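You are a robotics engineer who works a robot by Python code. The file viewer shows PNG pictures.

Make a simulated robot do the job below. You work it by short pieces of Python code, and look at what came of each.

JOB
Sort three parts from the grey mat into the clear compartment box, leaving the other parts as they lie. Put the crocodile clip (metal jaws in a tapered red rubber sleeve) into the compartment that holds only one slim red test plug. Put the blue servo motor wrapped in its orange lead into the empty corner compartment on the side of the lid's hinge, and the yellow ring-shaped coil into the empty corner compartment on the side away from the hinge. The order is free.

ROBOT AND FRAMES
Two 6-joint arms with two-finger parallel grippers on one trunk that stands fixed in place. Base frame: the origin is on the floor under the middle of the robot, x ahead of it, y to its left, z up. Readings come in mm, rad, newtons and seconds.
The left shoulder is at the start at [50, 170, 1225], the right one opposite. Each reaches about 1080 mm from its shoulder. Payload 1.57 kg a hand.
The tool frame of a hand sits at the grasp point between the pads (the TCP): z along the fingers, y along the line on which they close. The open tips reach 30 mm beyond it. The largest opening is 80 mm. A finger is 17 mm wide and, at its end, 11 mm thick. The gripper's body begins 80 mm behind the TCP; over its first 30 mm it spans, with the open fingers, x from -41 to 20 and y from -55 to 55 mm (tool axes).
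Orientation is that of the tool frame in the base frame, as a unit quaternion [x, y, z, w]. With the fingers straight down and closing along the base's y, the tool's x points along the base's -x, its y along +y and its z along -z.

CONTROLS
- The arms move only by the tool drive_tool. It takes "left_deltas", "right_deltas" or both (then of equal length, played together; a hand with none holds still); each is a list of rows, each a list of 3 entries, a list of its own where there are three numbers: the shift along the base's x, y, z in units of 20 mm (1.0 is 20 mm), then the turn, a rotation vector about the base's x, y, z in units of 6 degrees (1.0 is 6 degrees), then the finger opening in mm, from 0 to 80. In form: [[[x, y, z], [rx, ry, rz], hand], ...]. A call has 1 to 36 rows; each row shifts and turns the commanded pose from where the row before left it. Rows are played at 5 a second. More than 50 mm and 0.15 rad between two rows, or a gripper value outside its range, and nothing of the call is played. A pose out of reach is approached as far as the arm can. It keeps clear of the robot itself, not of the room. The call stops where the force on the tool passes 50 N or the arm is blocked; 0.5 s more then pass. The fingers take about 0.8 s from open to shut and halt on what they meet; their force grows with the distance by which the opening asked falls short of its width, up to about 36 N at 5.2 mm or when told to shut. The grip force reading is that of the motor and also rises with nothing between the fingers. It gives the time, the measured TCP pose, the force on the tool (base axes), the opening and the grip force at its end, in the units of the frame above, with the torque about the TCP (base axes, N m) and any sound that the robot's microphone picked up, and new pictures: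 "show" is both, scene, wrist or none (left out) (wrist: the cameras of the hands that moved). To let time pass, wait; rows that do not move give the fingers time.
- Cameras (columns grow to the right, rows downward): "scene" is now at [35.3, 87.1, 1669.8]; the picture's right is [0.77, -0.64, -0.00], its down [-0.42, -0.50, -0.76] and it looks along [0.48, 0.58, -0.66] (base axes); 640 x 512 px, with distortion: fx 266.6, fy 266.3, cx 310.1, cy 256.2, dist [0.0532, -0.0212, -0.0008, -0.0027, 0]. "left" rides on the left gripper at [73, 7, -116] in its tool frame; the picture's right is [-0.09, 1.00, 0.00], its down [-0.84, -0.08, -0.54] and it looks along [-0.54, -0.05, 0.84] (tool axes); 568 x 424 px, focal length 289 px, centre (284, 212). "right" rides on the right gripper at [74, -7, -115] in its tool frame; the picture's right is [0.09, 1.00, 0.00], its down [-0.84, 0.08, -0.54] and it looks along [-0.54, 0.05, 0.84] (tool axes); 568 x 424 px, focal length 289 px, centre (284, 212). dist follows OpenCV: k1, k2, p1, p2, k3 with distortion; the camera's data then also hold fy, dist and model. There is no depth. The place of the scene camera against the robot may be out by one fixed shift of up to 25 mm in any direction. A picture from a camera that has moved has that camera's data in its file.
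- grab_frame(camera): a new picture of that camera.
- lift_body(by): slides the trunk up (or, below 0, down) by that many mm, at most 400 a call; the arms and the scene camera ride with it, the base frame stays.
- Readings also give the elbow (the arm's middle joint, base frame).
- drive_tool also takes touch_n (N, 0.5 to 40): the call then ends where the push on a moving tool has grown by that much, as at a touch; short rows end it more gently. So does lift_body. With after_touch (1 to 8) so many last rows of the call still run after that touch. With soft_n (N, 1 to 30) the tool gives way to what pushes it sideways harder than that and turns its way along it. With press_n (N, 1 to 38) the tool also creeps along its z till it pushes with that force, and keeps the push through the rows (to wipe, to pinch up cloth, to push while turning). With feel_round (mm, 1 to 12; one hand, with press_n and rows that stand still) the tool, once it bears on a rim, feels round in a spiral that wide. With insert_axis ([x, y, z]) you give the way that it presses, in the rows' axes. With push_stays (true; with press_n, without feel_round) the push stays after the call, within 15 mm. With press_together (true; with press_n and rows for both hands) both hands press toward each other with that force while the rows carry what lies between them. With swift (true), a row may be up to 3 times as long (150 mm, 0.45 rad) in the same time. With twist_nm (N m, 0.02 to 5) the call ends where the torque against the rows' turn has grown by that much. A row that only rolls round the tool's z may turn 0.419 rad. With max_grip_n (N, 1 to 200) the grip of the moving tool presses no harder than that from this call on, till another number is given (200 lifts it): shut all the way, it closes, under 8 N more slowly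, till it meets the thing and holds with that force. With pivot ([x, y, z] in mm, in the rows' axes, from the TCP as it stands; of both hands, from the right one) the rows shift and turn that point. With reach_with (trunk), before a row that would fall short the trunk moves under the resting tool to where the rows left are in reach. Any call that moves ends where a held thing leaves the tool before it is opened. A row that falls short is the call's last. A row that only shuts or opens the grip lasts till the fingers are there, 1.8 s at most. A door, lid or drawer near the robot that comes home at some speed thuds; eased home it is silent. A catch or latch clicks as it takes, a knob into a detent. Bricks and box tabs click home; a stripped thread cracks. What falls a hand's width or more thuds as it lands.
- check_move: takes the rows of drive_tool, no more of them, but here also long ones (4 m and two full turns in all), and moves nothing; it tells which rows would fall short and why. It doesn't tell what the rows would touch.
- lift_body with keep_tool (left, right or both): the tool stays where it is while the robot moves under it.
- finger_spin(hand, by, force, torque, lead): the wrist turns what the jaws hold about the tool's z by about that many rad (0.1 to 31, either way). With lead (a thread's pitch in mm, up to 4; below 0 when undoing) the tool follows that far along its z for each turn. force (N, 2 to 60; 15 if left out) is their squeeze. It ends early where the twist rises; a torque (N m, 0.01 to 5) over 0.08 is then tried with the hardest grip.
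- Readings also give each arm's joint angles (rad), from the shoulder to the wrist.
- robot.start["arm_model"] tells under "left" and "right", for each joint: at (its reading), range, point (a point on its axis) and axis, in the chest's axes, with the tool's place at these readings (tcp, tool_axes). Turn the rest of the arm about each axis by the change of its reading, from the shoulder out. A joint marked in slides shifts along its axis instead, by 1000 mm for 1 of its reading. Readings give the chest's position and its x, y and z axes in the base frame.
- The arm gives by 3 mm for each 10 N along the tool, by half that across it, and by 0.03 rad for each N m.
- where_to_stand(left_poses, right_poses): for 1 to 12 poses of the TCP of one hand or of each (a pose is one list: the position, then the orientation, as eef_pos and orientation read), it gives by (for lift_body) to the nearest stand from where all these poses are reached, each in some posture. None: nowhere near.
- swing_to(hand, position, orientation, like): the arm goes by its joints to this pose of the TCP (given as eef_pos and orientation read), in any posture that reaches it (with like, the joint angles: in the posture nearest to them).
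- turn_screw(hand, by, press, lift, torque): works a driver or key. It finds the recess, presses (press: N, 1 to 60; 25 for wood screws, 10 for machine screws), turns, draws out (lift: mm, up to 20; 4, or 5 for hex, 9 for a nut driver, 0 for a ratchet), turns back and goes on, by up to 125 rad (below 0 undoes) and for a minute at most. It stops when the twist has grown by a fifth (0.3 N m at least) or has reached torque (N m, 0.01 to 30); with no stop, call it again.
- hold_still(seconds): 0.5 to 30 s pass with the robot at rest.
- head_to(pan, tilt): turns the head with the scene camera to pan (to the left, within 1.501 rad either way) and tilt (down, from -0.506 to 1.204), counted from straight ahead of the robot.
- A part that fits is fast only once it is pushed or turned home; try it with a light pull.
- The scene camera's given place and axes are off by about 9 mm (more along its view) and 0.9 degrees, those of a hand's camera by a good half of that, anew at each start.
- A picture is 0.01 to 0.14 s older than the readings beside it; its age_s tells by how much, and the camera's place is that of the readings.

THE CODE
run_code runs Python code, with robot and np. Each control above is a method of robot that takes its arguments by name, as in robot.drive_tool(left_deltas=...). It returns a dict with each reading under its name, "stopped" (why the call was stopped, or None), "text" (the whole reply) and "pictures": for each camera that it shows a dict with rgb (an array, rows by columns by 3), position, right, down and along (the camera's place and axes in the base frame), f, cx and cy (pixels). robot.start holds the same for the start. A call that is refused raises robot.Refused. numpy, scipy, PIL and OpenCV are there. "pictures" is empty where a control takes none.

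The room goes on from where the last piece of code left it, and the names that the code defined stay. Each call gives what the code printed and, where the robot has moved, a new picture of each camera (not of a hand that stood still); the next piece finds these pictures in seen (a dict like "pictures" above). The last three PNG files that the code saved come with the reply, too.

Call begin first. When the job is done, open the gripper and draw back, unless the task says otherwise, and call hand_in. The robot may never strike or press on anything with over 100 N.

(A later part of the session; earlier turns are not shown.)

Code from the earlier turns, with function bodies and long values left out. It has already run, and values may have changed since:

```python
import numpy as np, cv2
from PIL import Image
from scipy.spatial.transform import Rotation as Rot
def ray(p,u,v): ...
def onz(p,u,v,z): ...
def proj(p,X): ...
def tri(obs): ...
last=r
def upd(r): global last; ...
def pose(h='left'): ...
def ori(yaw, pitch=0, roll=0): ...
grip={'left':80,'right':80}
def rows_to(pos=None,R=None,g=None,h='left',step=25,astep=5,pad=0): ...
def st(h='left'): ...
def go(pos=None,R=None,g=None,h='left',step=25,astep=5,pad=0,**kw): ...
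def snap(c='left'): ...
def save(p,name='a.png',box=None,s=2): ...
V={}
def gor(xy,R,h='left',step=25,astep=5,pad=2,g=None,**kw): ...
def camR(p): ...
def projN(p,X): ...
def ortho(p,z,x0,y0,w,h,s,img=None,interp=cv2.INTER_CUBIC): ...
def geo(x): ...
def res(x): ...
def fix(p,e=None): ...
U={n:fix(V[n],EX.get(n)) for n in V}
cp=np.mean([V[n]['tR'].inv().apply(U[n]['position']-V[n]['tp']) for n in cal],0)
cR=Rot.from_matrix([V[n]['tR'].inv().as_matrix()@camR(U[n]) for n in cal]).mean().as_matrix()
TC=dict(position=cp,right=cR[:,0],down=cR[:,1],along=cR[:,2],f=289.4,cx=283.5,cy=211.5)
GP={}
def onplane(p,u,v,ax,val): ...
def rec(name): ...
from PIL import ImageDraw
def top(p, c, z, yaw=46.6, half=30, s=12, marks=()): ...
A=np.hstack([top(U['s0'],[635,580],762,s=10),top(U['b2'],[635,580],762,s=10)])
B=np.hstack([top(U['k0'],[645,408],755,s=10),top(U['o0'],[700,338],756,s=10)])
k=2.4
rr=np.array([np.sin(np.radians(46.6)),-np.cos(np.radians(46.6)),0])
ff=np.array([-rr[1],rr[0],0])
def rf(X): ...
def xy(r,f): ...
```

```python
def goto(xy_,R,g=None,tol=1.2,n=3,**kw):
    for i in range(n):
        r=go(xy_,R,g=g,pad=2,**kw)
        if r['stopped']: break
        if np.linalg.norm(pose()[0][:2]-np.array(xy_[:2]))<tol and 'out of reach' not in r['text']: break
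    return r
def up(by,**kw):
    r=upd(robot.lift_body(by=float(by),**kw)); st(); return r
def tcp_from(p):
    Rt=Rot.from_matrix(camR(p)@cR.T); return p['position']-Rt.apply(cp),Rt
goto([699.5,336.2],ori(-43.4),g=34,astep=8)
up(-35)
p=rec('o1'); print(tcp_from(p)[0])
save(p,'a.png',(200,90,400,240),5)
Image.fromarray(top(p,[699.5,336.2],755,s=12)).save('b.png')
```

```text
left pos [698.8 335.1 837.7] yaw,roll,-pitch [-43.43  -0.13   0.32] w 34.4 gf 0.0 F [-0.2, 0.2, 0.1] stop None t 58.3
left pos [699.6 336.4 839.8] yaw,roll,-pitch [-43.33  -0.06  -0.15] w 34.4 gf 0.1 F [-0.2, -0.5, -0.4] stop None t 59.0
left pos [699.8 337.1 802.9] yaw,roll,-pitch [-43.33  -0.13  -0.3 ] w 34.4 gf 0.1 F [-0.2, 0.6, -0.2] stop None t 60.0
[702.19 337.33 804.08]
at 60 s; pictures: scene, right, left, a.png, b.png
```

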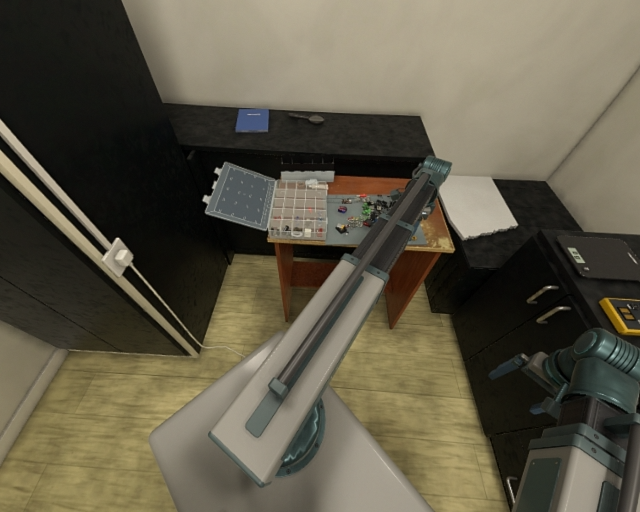

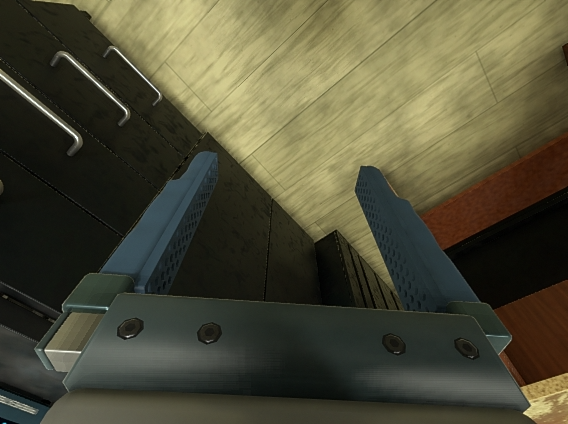

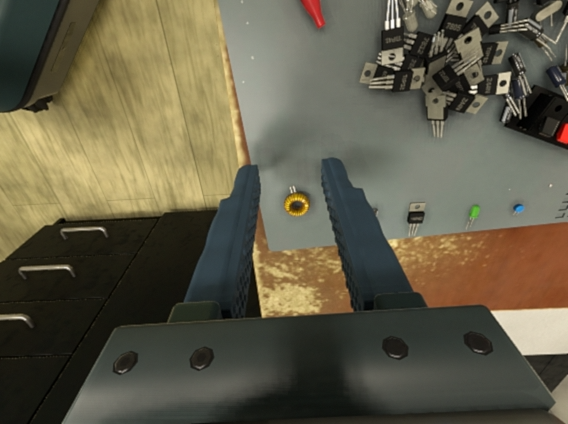

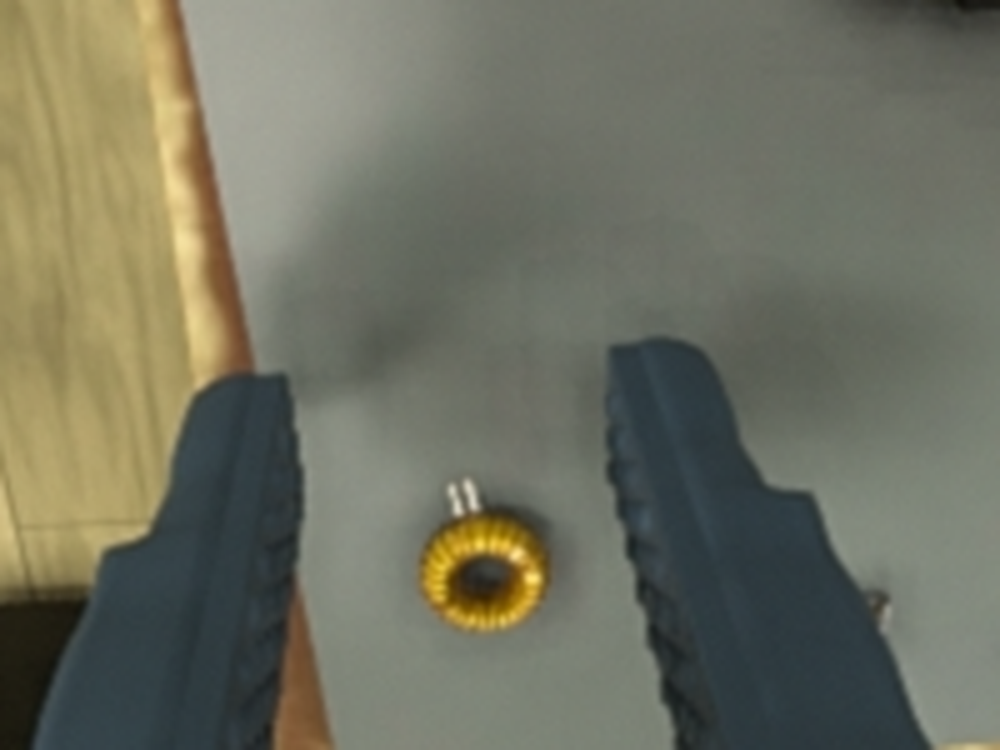

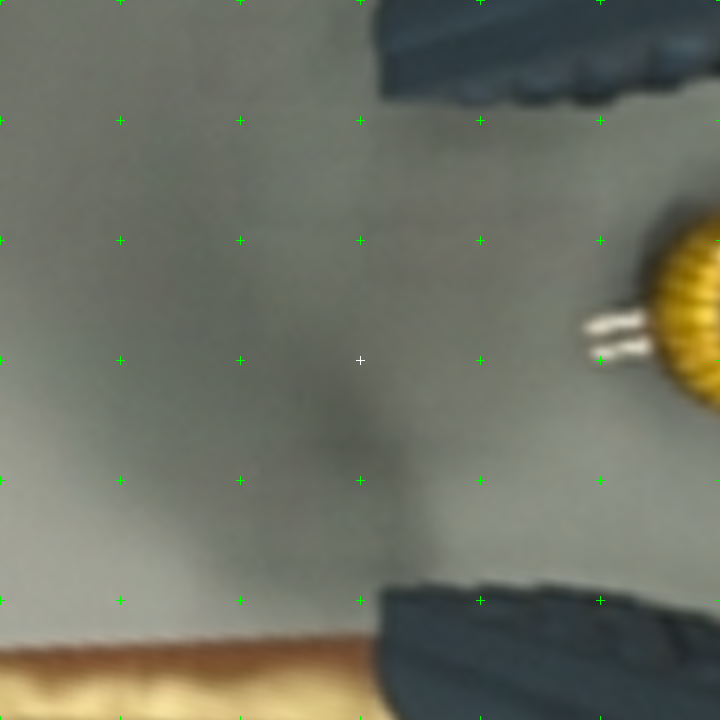

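```python
def coil_px(p):
    hsv=cv2.cvtColor(p['rgb'],cv2.COLOR_RGB2HSV)
    m=((hsv[...,0]>14)&(hsv[...,0]<32)&(hsv[...,1]>190)&(hsv[...,2]>110)).astype(np.uint8)
    m=cv2.morphologyEx(m,cv2.MORPH_CLOSE,np.ones((3,3),np.uint8))
    n,lab,stt,ce=cv2.connectedComponentsWithStats(m)
    i=1+np.argmax(stt[1:,4]); ys,xs=np.nonzero(lab==i)
    return (xs.min()+xs.max())/2,(ys.min()+ys.max())/2
for n in ['c0','c1','c2','c5','c6','c9','m2','o0','o1']:
    u,v=coil_px(U[n]); print(n,(u,v),onz(U[n],u,v,755))
print('mat corner',onz(U['o1'],268,250,750.5),onz(U['o0'],132,12,750.5),onz(U['c9'],37,65,750.5))
print('green',onz(U['o1'],474,212,753),onz(U['o0'],222,218,753),onz(U['c9'],132,220,753))
print('clip tail',onz(U['o1'],320,27,753),onz(U['o0'],372,71,753))
print(last['text'])
```

```text
c0 (np.float64(78.0), np.float64(44.0)) [700.64 334.63 755.  ]
c1 (np.float64(173.0), np.float64(145.5)) [699.76 335.57 755.  ]
c2 (np.float64(257.0), np.float64(195.5)) [700.18 335.66 755.  ]
c5 (np.float64(142.0), np.float64(93.0)) [700.4  335.29 755.  ]
c6 (np.float64(157.0), np.float64(132.5)) [700.12 335.4  755.  ]
c9 (np.float64(131.0), np.float64(86.5)) [700.7  335.32 755.  ]
m2 (np.float64(140.5), np.float64(144.5)) [700.93 335.25 755.  ]
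o0 (np.float64(257.0), np.float64(40.0)) [699.69 336.12 755.  ]
o1 (np.float64(296.5), np.float64(204.0)) [726.59 316.26 755.  ]
mat corner [740.65 268.5  750.5 ] [738.57 271.6  750.5 ] [737.05 271.73 750.5 ]
green [826.55 393.94 753.  ] [822.97 397.17 753.  ] [823.15 394.64 753.  ]
clip tail [665.52 399.39 753.  ] [663.42 402.59 753.  ]
clock: 60.0
left_eef_pos: [699.8, 337.1, 802.9]
left_orientation: [0.369, 0.929, -0.002, 0.002]
left_ft_force: [-0.2, 0.6, -0.2]
left_wrist_torque: [-0.04, 0.0, 0.0]
left_width: 34.4
left_grasp_force: 0.1
left_joint angles: [0.253, 0.0, 0.124, 0.147, 0.005, -1.569, -1.009]
left_elbow: [600.5, 314.0, 1025.6]
right_eef_pos: [481.1, -110.5, 803.6]
right_orientation: [0.0, 1.0, 0.0, -0.001]
right_ft_force: [0.2, 0.2, -0.6]
right_wrist_torque: [0.0, -0.01, 0.01]
right_width: 80.1
right_grasp_force: 0.0
right_joint angles: [-0.138, 0.0, 0.002, 0.031, 0.0, -1.571, 0.138]
right_elbow: [382.0, -123.9, 1027.8]
trunk travel left (down, up): [-530.0, 440.0]
chest position: [0.2, 0.2, 1024.1]
chest axes: [[1.0, 0.0, -0.0011], [0.0, 1.0, -0.0003], [0.0011, 0.0003, 1.0]]
head pan, tilt: [0.848, 0.899]
at 60 s; pictures: none, as the robot has not moved
```

```python
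upd(robot.hold_still(seconds=1.0))
p=rec('o2'); u,v=coil_px(p); print((u,v),onz(p,u,v,755),tcp_from(p)[0])
up(40)
p=rec('o3'); u,v=coil_px(p); print((u,v),onz(p,u,v,755),tcp_from(p)[0])
Image.fromarray(np.hstack([top(U['c9'],[730,360],752,s=3.5,half=100),top(p,[730,360],752,s=3.5,half=100)])).save('a.png')
```

```text
(np.float64(296.5), np.float64(203.0)) [726.37 316.87 755.  ] [702.55 337.34 804.06]
left pos [700.3 336.5 844.5] yaw,roll,-pitch [-43.33  -0.17  -0.19] w 34.4 gf 0.1 F [-0.3, -0.4, -0.1] stop None t 62.2
(np.float64(294.0), np.float64(176.5)) [725.85 317.29 755.  ] [702.54 337.89 844.53]
at 62 s; pictures: scene, right, left, a.png
```

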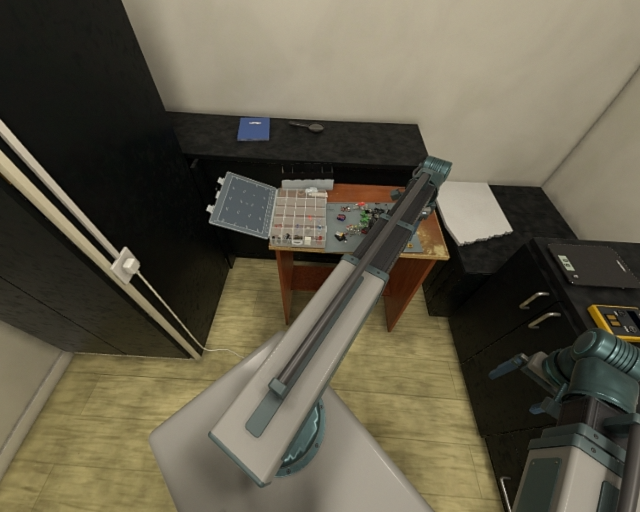

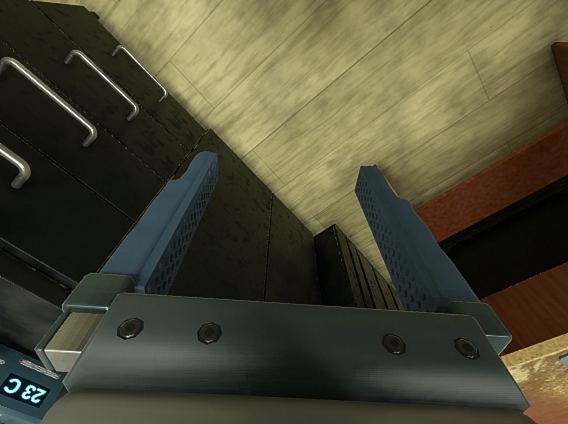

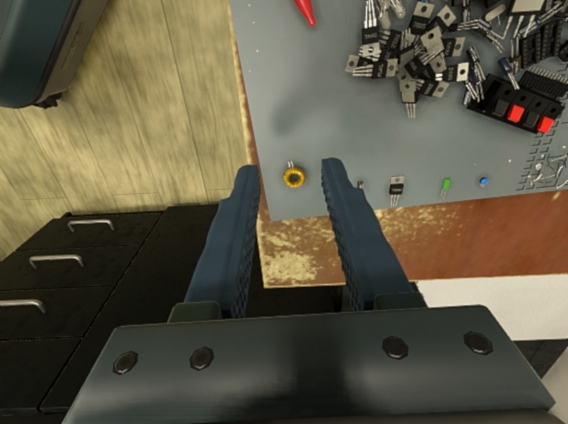

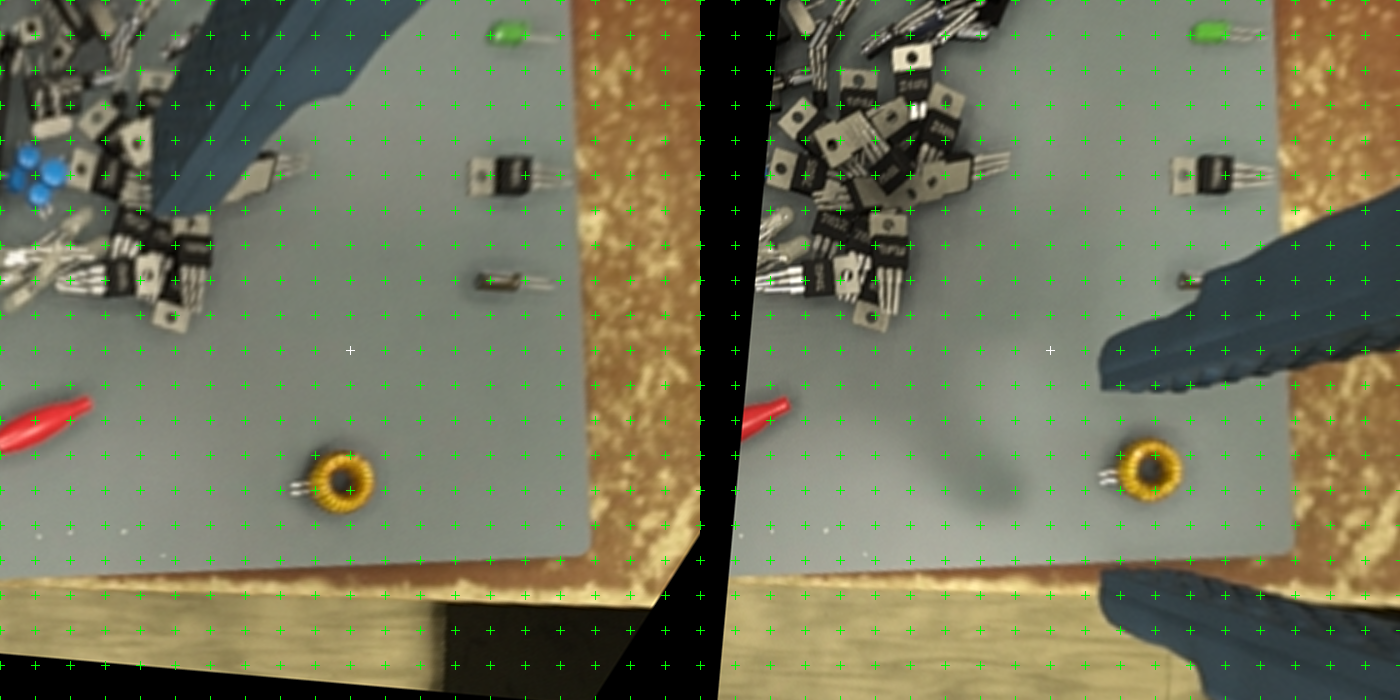

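```python
def nudge(d,g=None,R=None,pad=2,**kw):
    p0=pose()[0]; return go(p0[:2]+np.array(d[:2]),R,g=g,pad=pad,**kw)
def coil_off(z=755):
    p=rec('tmp'); u,v=coil_px(p); X=onz(p,u,v,z); t,Rt=tcp_from(p); d=X-t
    print('coil',X,'tcp',t,'off',d); return d
d=coil_off(); r=nudge(d); print('out of reach' in r['text'])
up(-45)
d=coil_off()
save(U['tmp'],'a.png',(200,90,400,240),5)
```

```text
coil [725.55 317.03 755.  ] tcp [702.54 337.89 844.53] off [ 23.01 -20.86 -89.53]
left pos [722.4 316.8 842.7] yaw,roll,-pitch [-43.33  -0.06  -0.15] w 34.4 gf 0.1 F [0.3, -0.4, -0.3] stop None t 63.1
False
left pos [721.9 316.5 799. ] yaw,roll,-pitch [-43.33  -0.13  -0.3 ] w 34.4 gf 0.2 F [-0.1, 0.3, -0.3] stop None t 64.3
coil [725.45 317.18 755.  ] tcp [724.24 316.7  798.43] off [  1.21   0.48 -43.43]
at 64 s; pictures: scene, right, left, a.png
```

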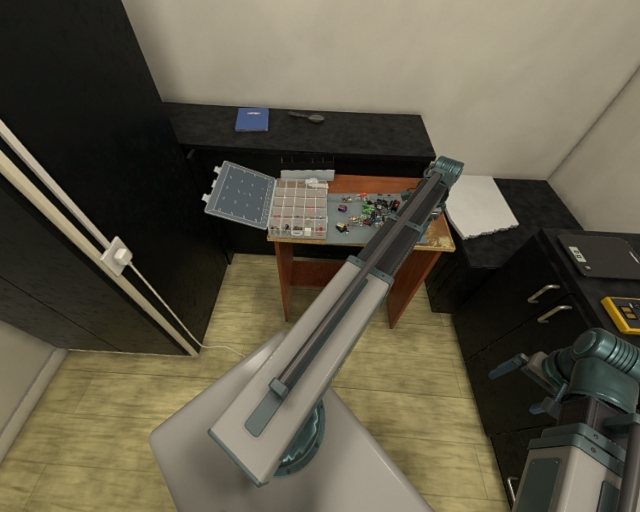

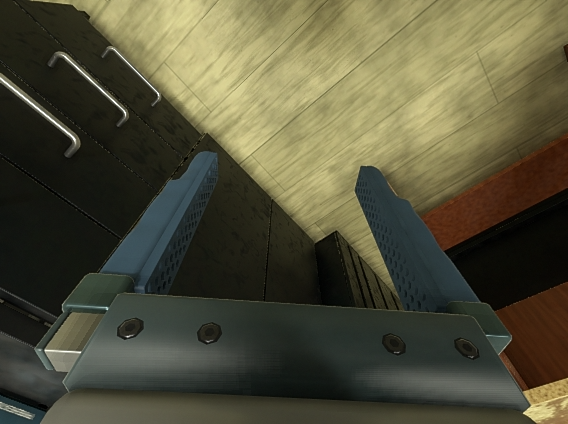

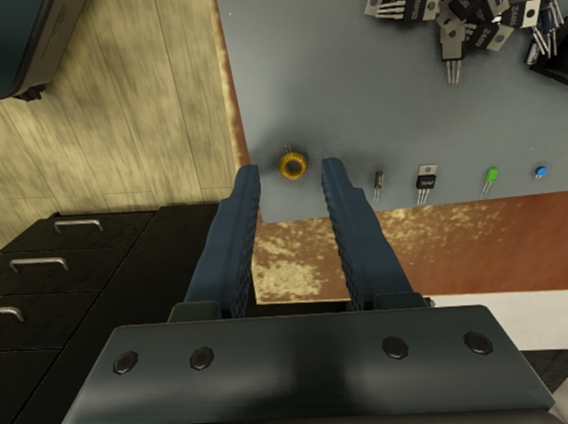

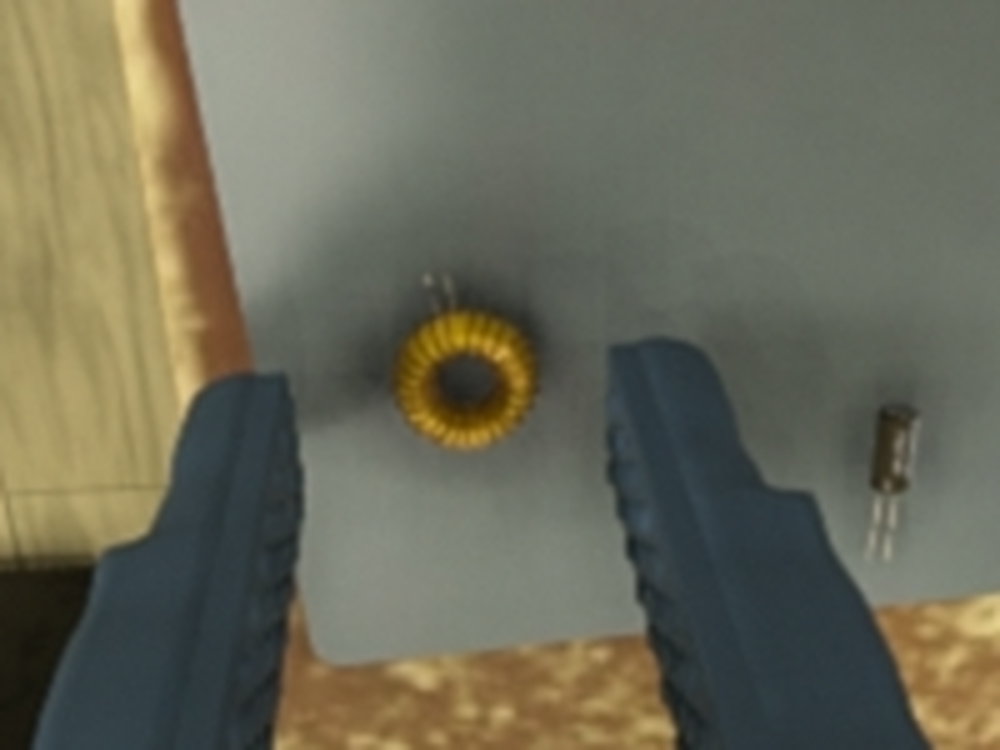

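```python
nudge(d[:2]+0.8*ff[:2])
up(-11)
r=up(-12,touch_n=2.5); print(r['text'][:400])
d=coil_off()
save(U['tmp'],'a.png',(200,90,400,240),5)
```

```text
left pos [724.1 317.2 799. ] yaw,roll,-pitch [-43.33  -0.13  -0.3 ] w 34.4 gf 0.0 F [-0.5, -0.2, -0.6] stop None t 64.9
left pos [723.7 318.5 787.7] yaw,roll,-pitch [-43.33  -0.13  -0.3 ] w 34.4 gf 0.2 F [0.3, 0.2, -0.2] stop None t 65.8
left pos [724.7 317.3 781.9] yaw,roll,-pitch [-43.33  -0.06  -0.15] w 34.3 gf 0.5 F [0.3, 0.1, 3.9] stop the force on the tool changed by as much as was asked; the commanded pose is now the measured one t 67.0
clock: 67.0
left_eef_pos: [724.7, 317.3, 781.9]
left_orientation: [0.369, 0.929, -0.001, 0.001]
left_ft_force: [0.3, 0.1, 3.9]
left_wrist_torque: [0.05, 0.03, 0.02]
left_width: 34.3
left_grasp_force: 0.5
left_joint angles: [0.216, 0.0, 0.134, 0.155, 0.002, -1.569, -0.972]
left_elbow: [626.1, 298.5, 1005.7]
right_eef_pos: [481.2, -110.4, 783.2]
right_orientation: [0.0, 1.0, 0.0, -0.001]
right_ft_fo
coil [725.62 317.54 755.  ] tcp [727.04 318.62 783.22] off [ -1.43  -1.08 -28.22]
at 67 s; pictures: scene, right, left, a.png
```

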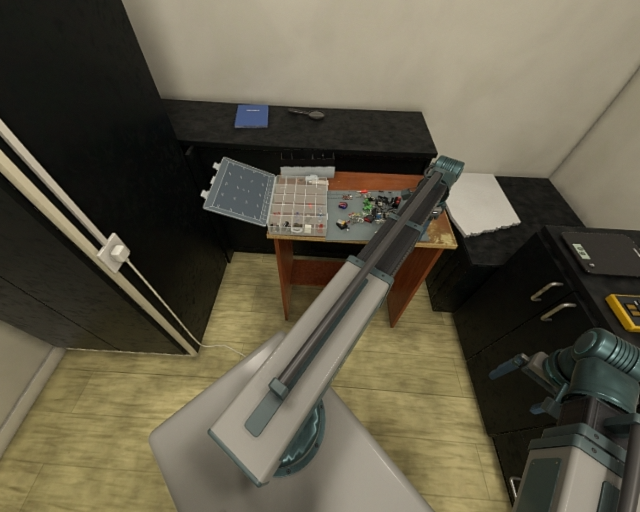

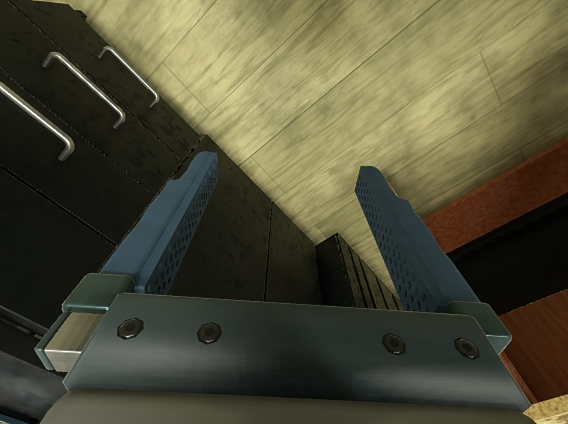

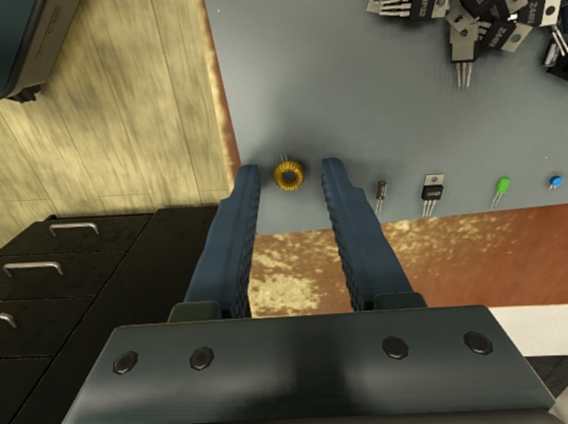

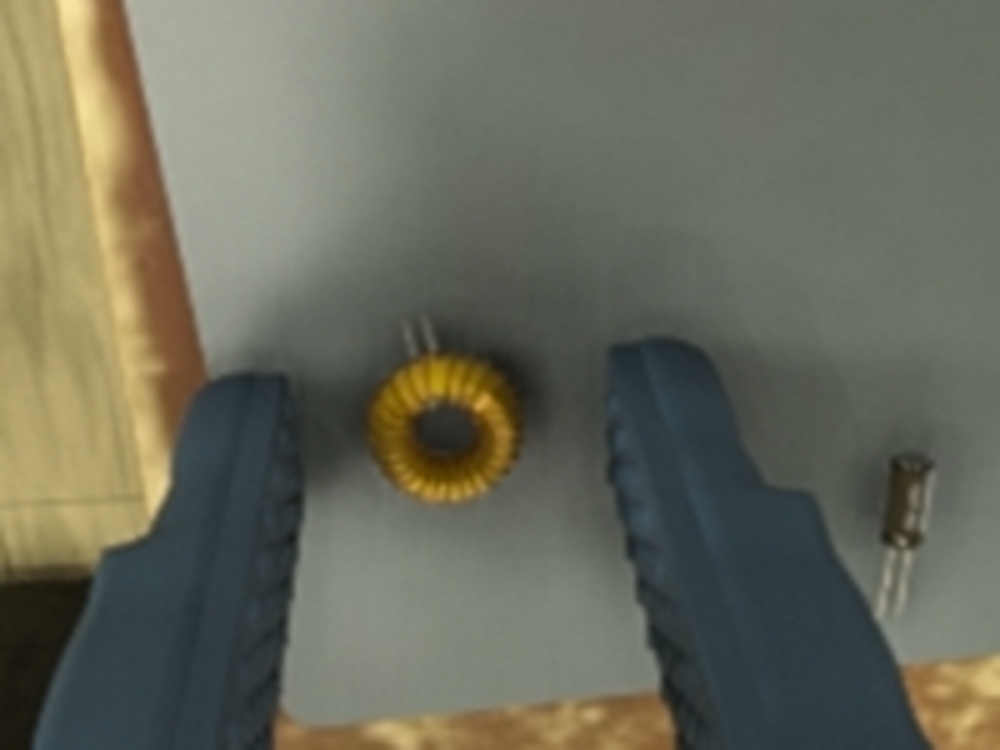

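```python
up(1.8)
def fingers(g,n=2,**kw):
    grip['left']=g
    r=upd(robot.drive_tool(left_deltas=[[[0,0,0],[0,0,0],float(g)]]*n,**kw)); st(); return r
fingers(0,n=4,max_grip_n=12)
up(20)
p=rec('tmp'); save(p,'a.png',(200,90,400,240),5)
```

```text
left pos [725.7 318.1 784.3] yaw,roll,-pitch [-43.33  -0.06  -0.15] w 34.3 gf 0.0 F [0.0, -1.0, 1.0] stop None t 67.8
left pos [725.3 318.2 784.4] yaw,roll,-pitch [-43.28  -0.26   0.02] w 16.5 gf 10.0 F [0.7, 0.2, -0.3] stop None t 70.2
left pos [726.1 318.1 805. ] yaw,roll,-pitch [-43.28  -0.26   0.02] w 16.5 gf 10.0 F [-0.2, -0.2, -0.9] stop None t 71.1
at 71 s; pictures: scene, right, left, a.png
```

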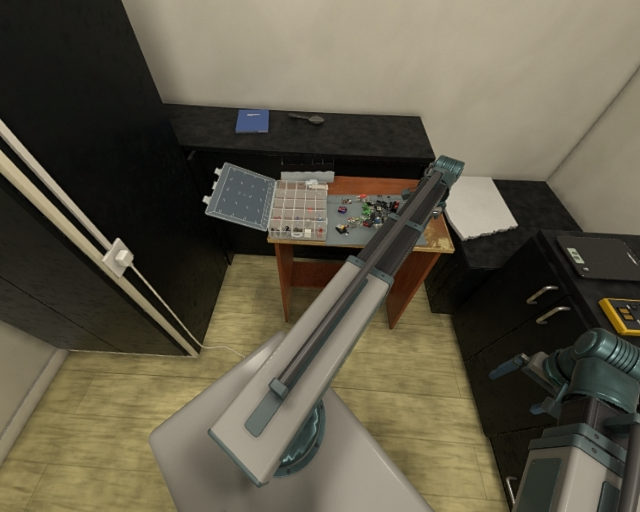

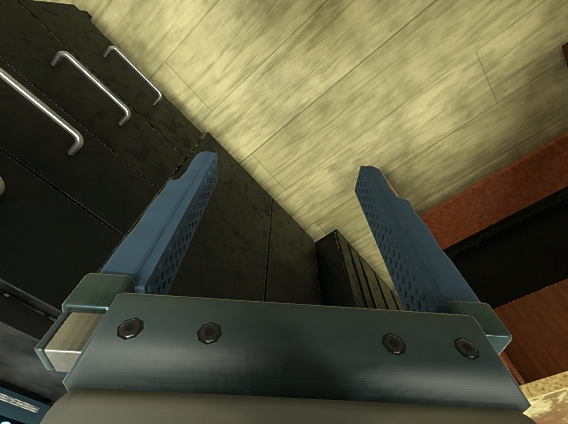

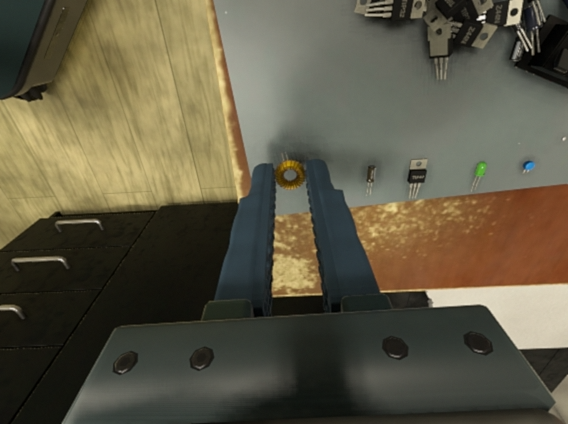

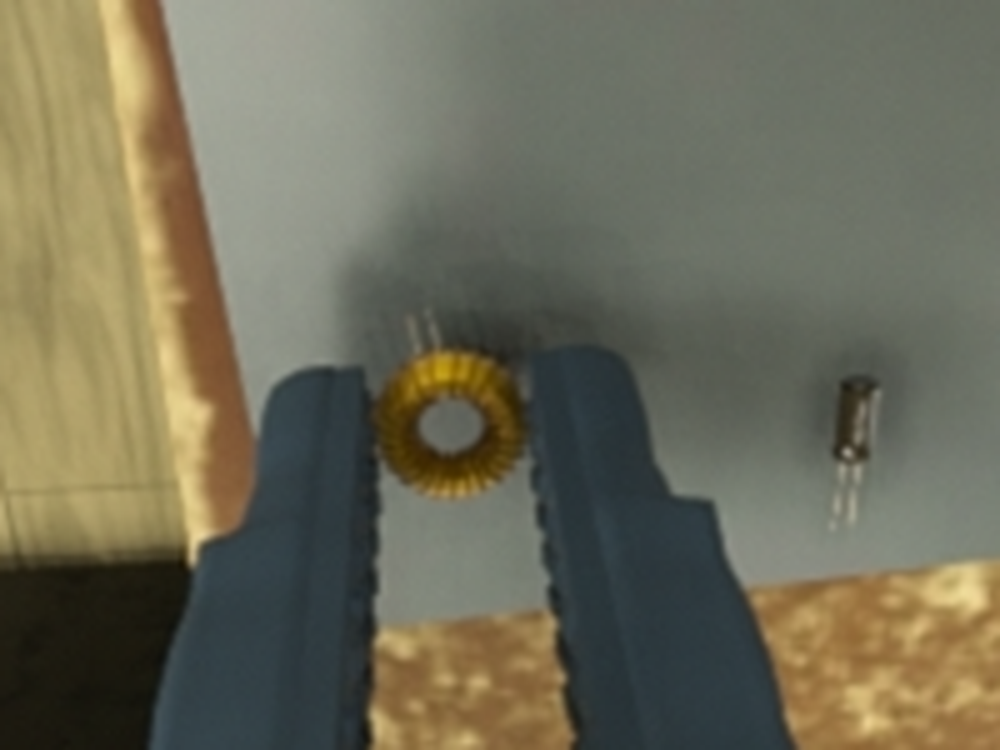

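```python
up(45)
T_coil=xy(-16.8,953.3); print(T_coil)
goto(T_coil-np.array([1.5,0.7]),ori(-43.4),step=20)
p=rec('p0'); print(rf(tcp_from(p)[0]))
save(p,'a.png',(150,40,450,280),4)
Image.fromarray(top(p,T_coil,793,s=8,half=60)).save('b.png')
```

```text
left pos [724.3 319.1 848.6] yaw,roll,-pitch [-43.28  -0.26   0.02] w 16.5 gf 10.3 F [0.2, 1.7, 0.0] stop None t 72.2
[642.79 704.19]
left pos [641.8 701.1 848.3] yaw,roll,-pitch [-43.28   0.04  -0.11] w 16.5 gf 10.4 F [0.7, -0.1, -0.6] stop None t 77.1
left pos [642.2 703.  848.9] yaw,roll,-pitch [-43.28   0.04  -0.11] w 16.5 gf 10.6 F [0.1, 0.4, 0.3] stop None t 77.8
[-15.91 953.78 849.79]
at 78 s; pictures: scene, right, left, a.png, b.png
```

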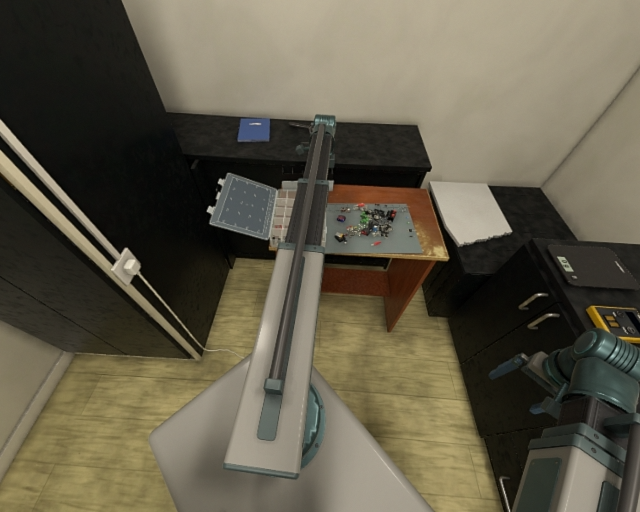

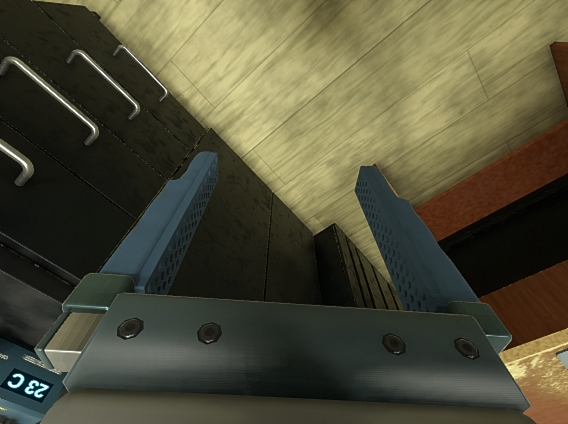

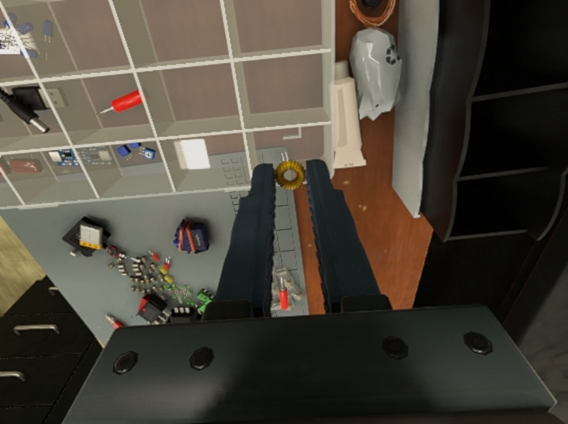

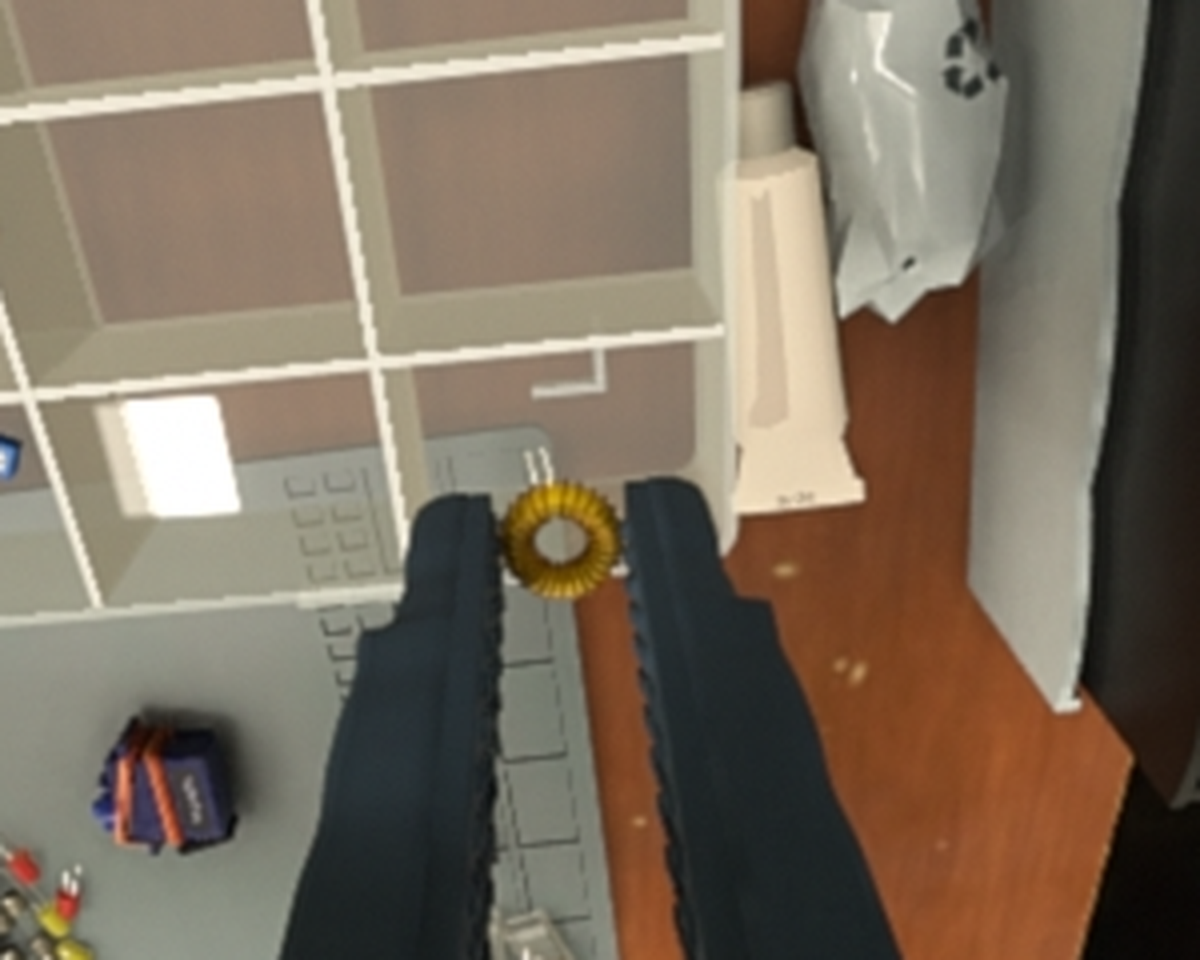

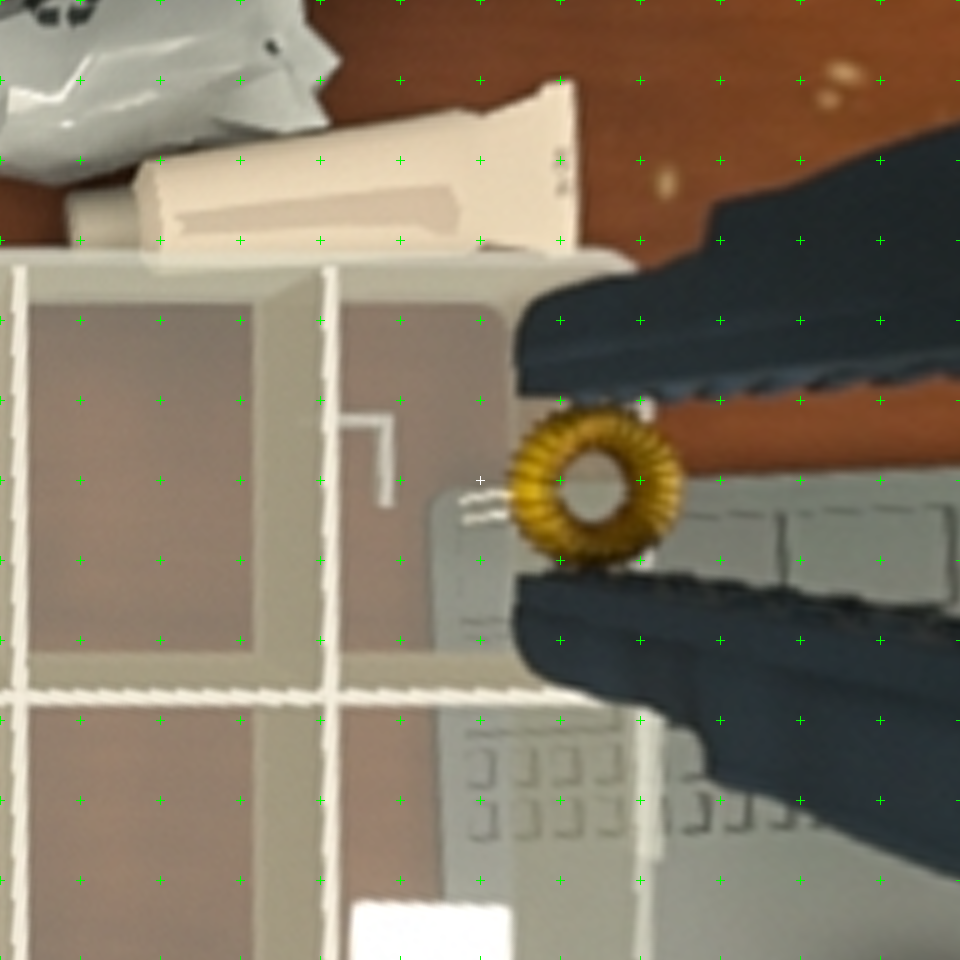

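```python
up(-20)
r=up(788.5-pose()[0][2],touch_n=2.0)
p=rec('tmp'); print(rf(tcp_from(p)[0])); save(p,'a.png',(200,90,400,290),5)
```

```text
left pos [640.9 703.5 830.8] yaw,roll,-pitch [-43.28   0.04  -0.11] w 16.5 gf 10.6 F [-0.4, 0.0, 0.3] stop None t 78.7
left pos [641.5 702.6 787.1] yaw,roll,-pitch [-43.28   0.04  -0.11] w 16.5 gf 10.4 F [-0.6, 0.2, 0.3] stop None t 81.9
[-17.07 952.37 788.01]
at 82 s; pictures: scene, right, left, a.png
```

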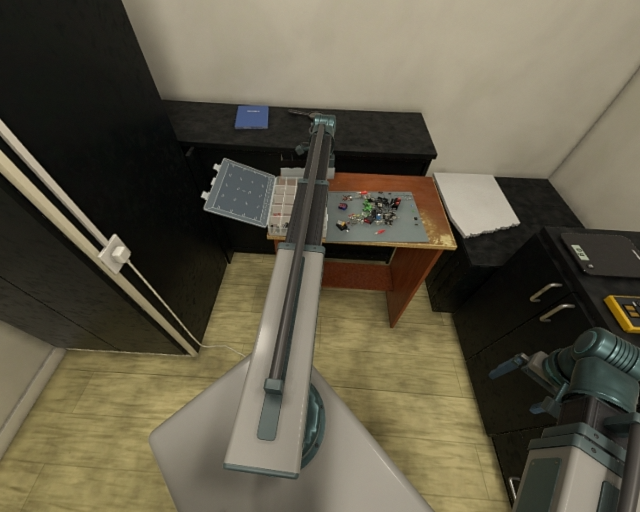

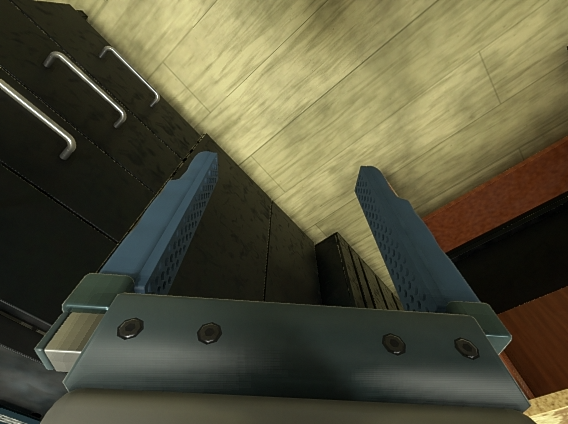

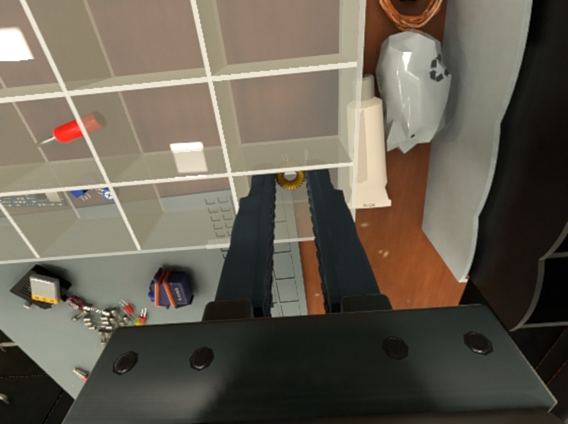

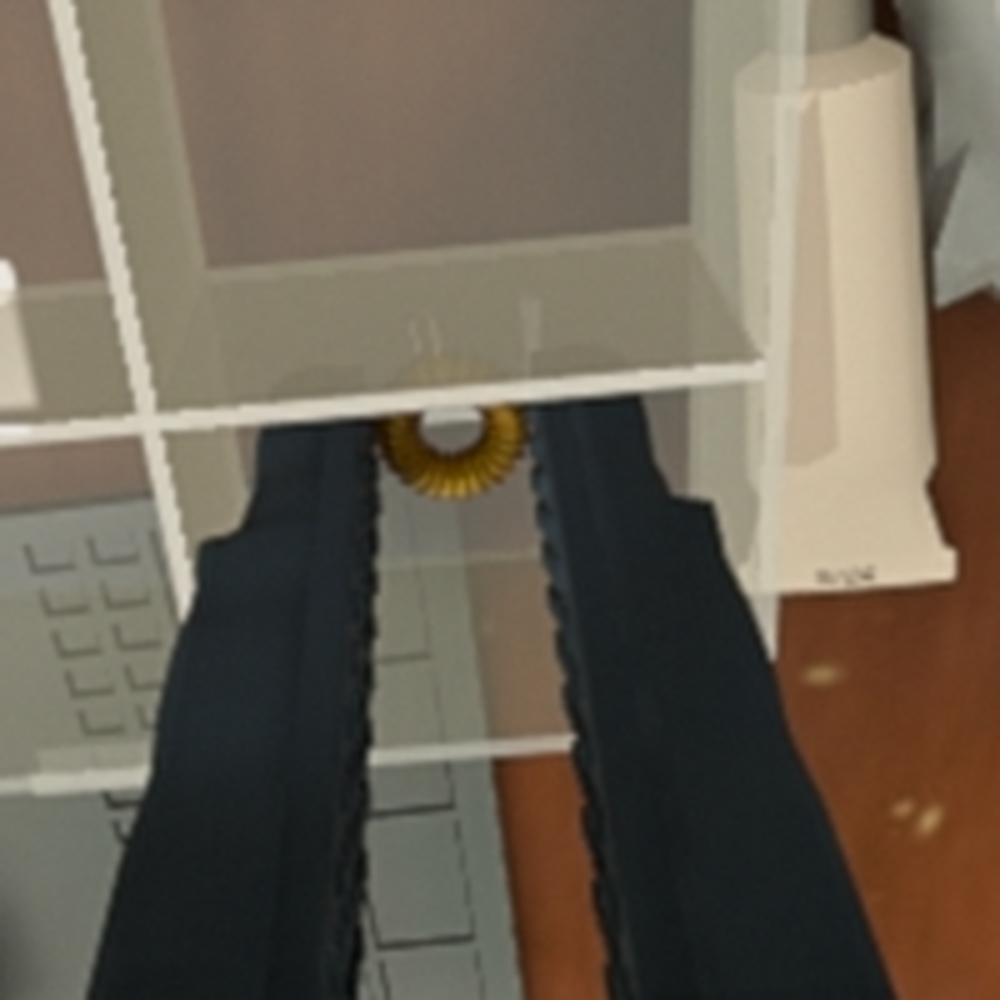

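```python
up(1.5)
upd(robot.drive_tool(left_deltas=[[list(map(float,ff*1.3/20)),[0,0,0],0.0],[[0,0,0],[0,0,0],0.0]])); st()
r=fingers(20.5,n=3); print(r['text'][-300:])
p=rec('tmp'); save(p,'a.png',(200,90,400,290),5)
up(60,touch_n=3)
p=rec('tmp'); save(p,'b.png',(200,90,400,290),5)
```

```text
left pos [641.5 703.4 787.2] yaw,roll,-pitch [-43.28   0.04  -0.11] w 16.5 gf 10.8 F [0.0, 0.2, -0.3] stop None t 82.6
left pos [641.8 704.1 789. ] yaw,roll,-pitch [-43.28   0.04  -0.11] w 16.5 gf 10.3 F [0.4, 1.0, -0.1] stop None t 83.3
left pos [642.1 704.  789. ] yaw,roll,-pitch [-43.79   0.04  -0.11] w 20.7 gf 0.0 F [0.6, -0.2, 0.4] stop None t 84.1
, 0.138]
right_elbow: [382.1, -125.9, 1013.8]
left joints allow a turn about the tool's z of: [1.396, -4.363]
trunk travel left (down, up): [-515.0, 455.0]
chest position: [1.2, -0.3, 1009.1]
chest axes: [[1.0, 0.0, -0.0011], [0.0, 1.0, -0.0009], [0.0011, 0.0009, 1.0]]
head pan, tilt: [0.848, 0.899]
left pos [643.4 704.1 848.9] yaw,roll,-pitch [-43.79   0.04  -0.11] w 20.7 gf 0.0 F [0.4, 0.2, -0.8] stop None t 88.3
at 88 s; pictures: scene, right, left, a.png, b.png
```

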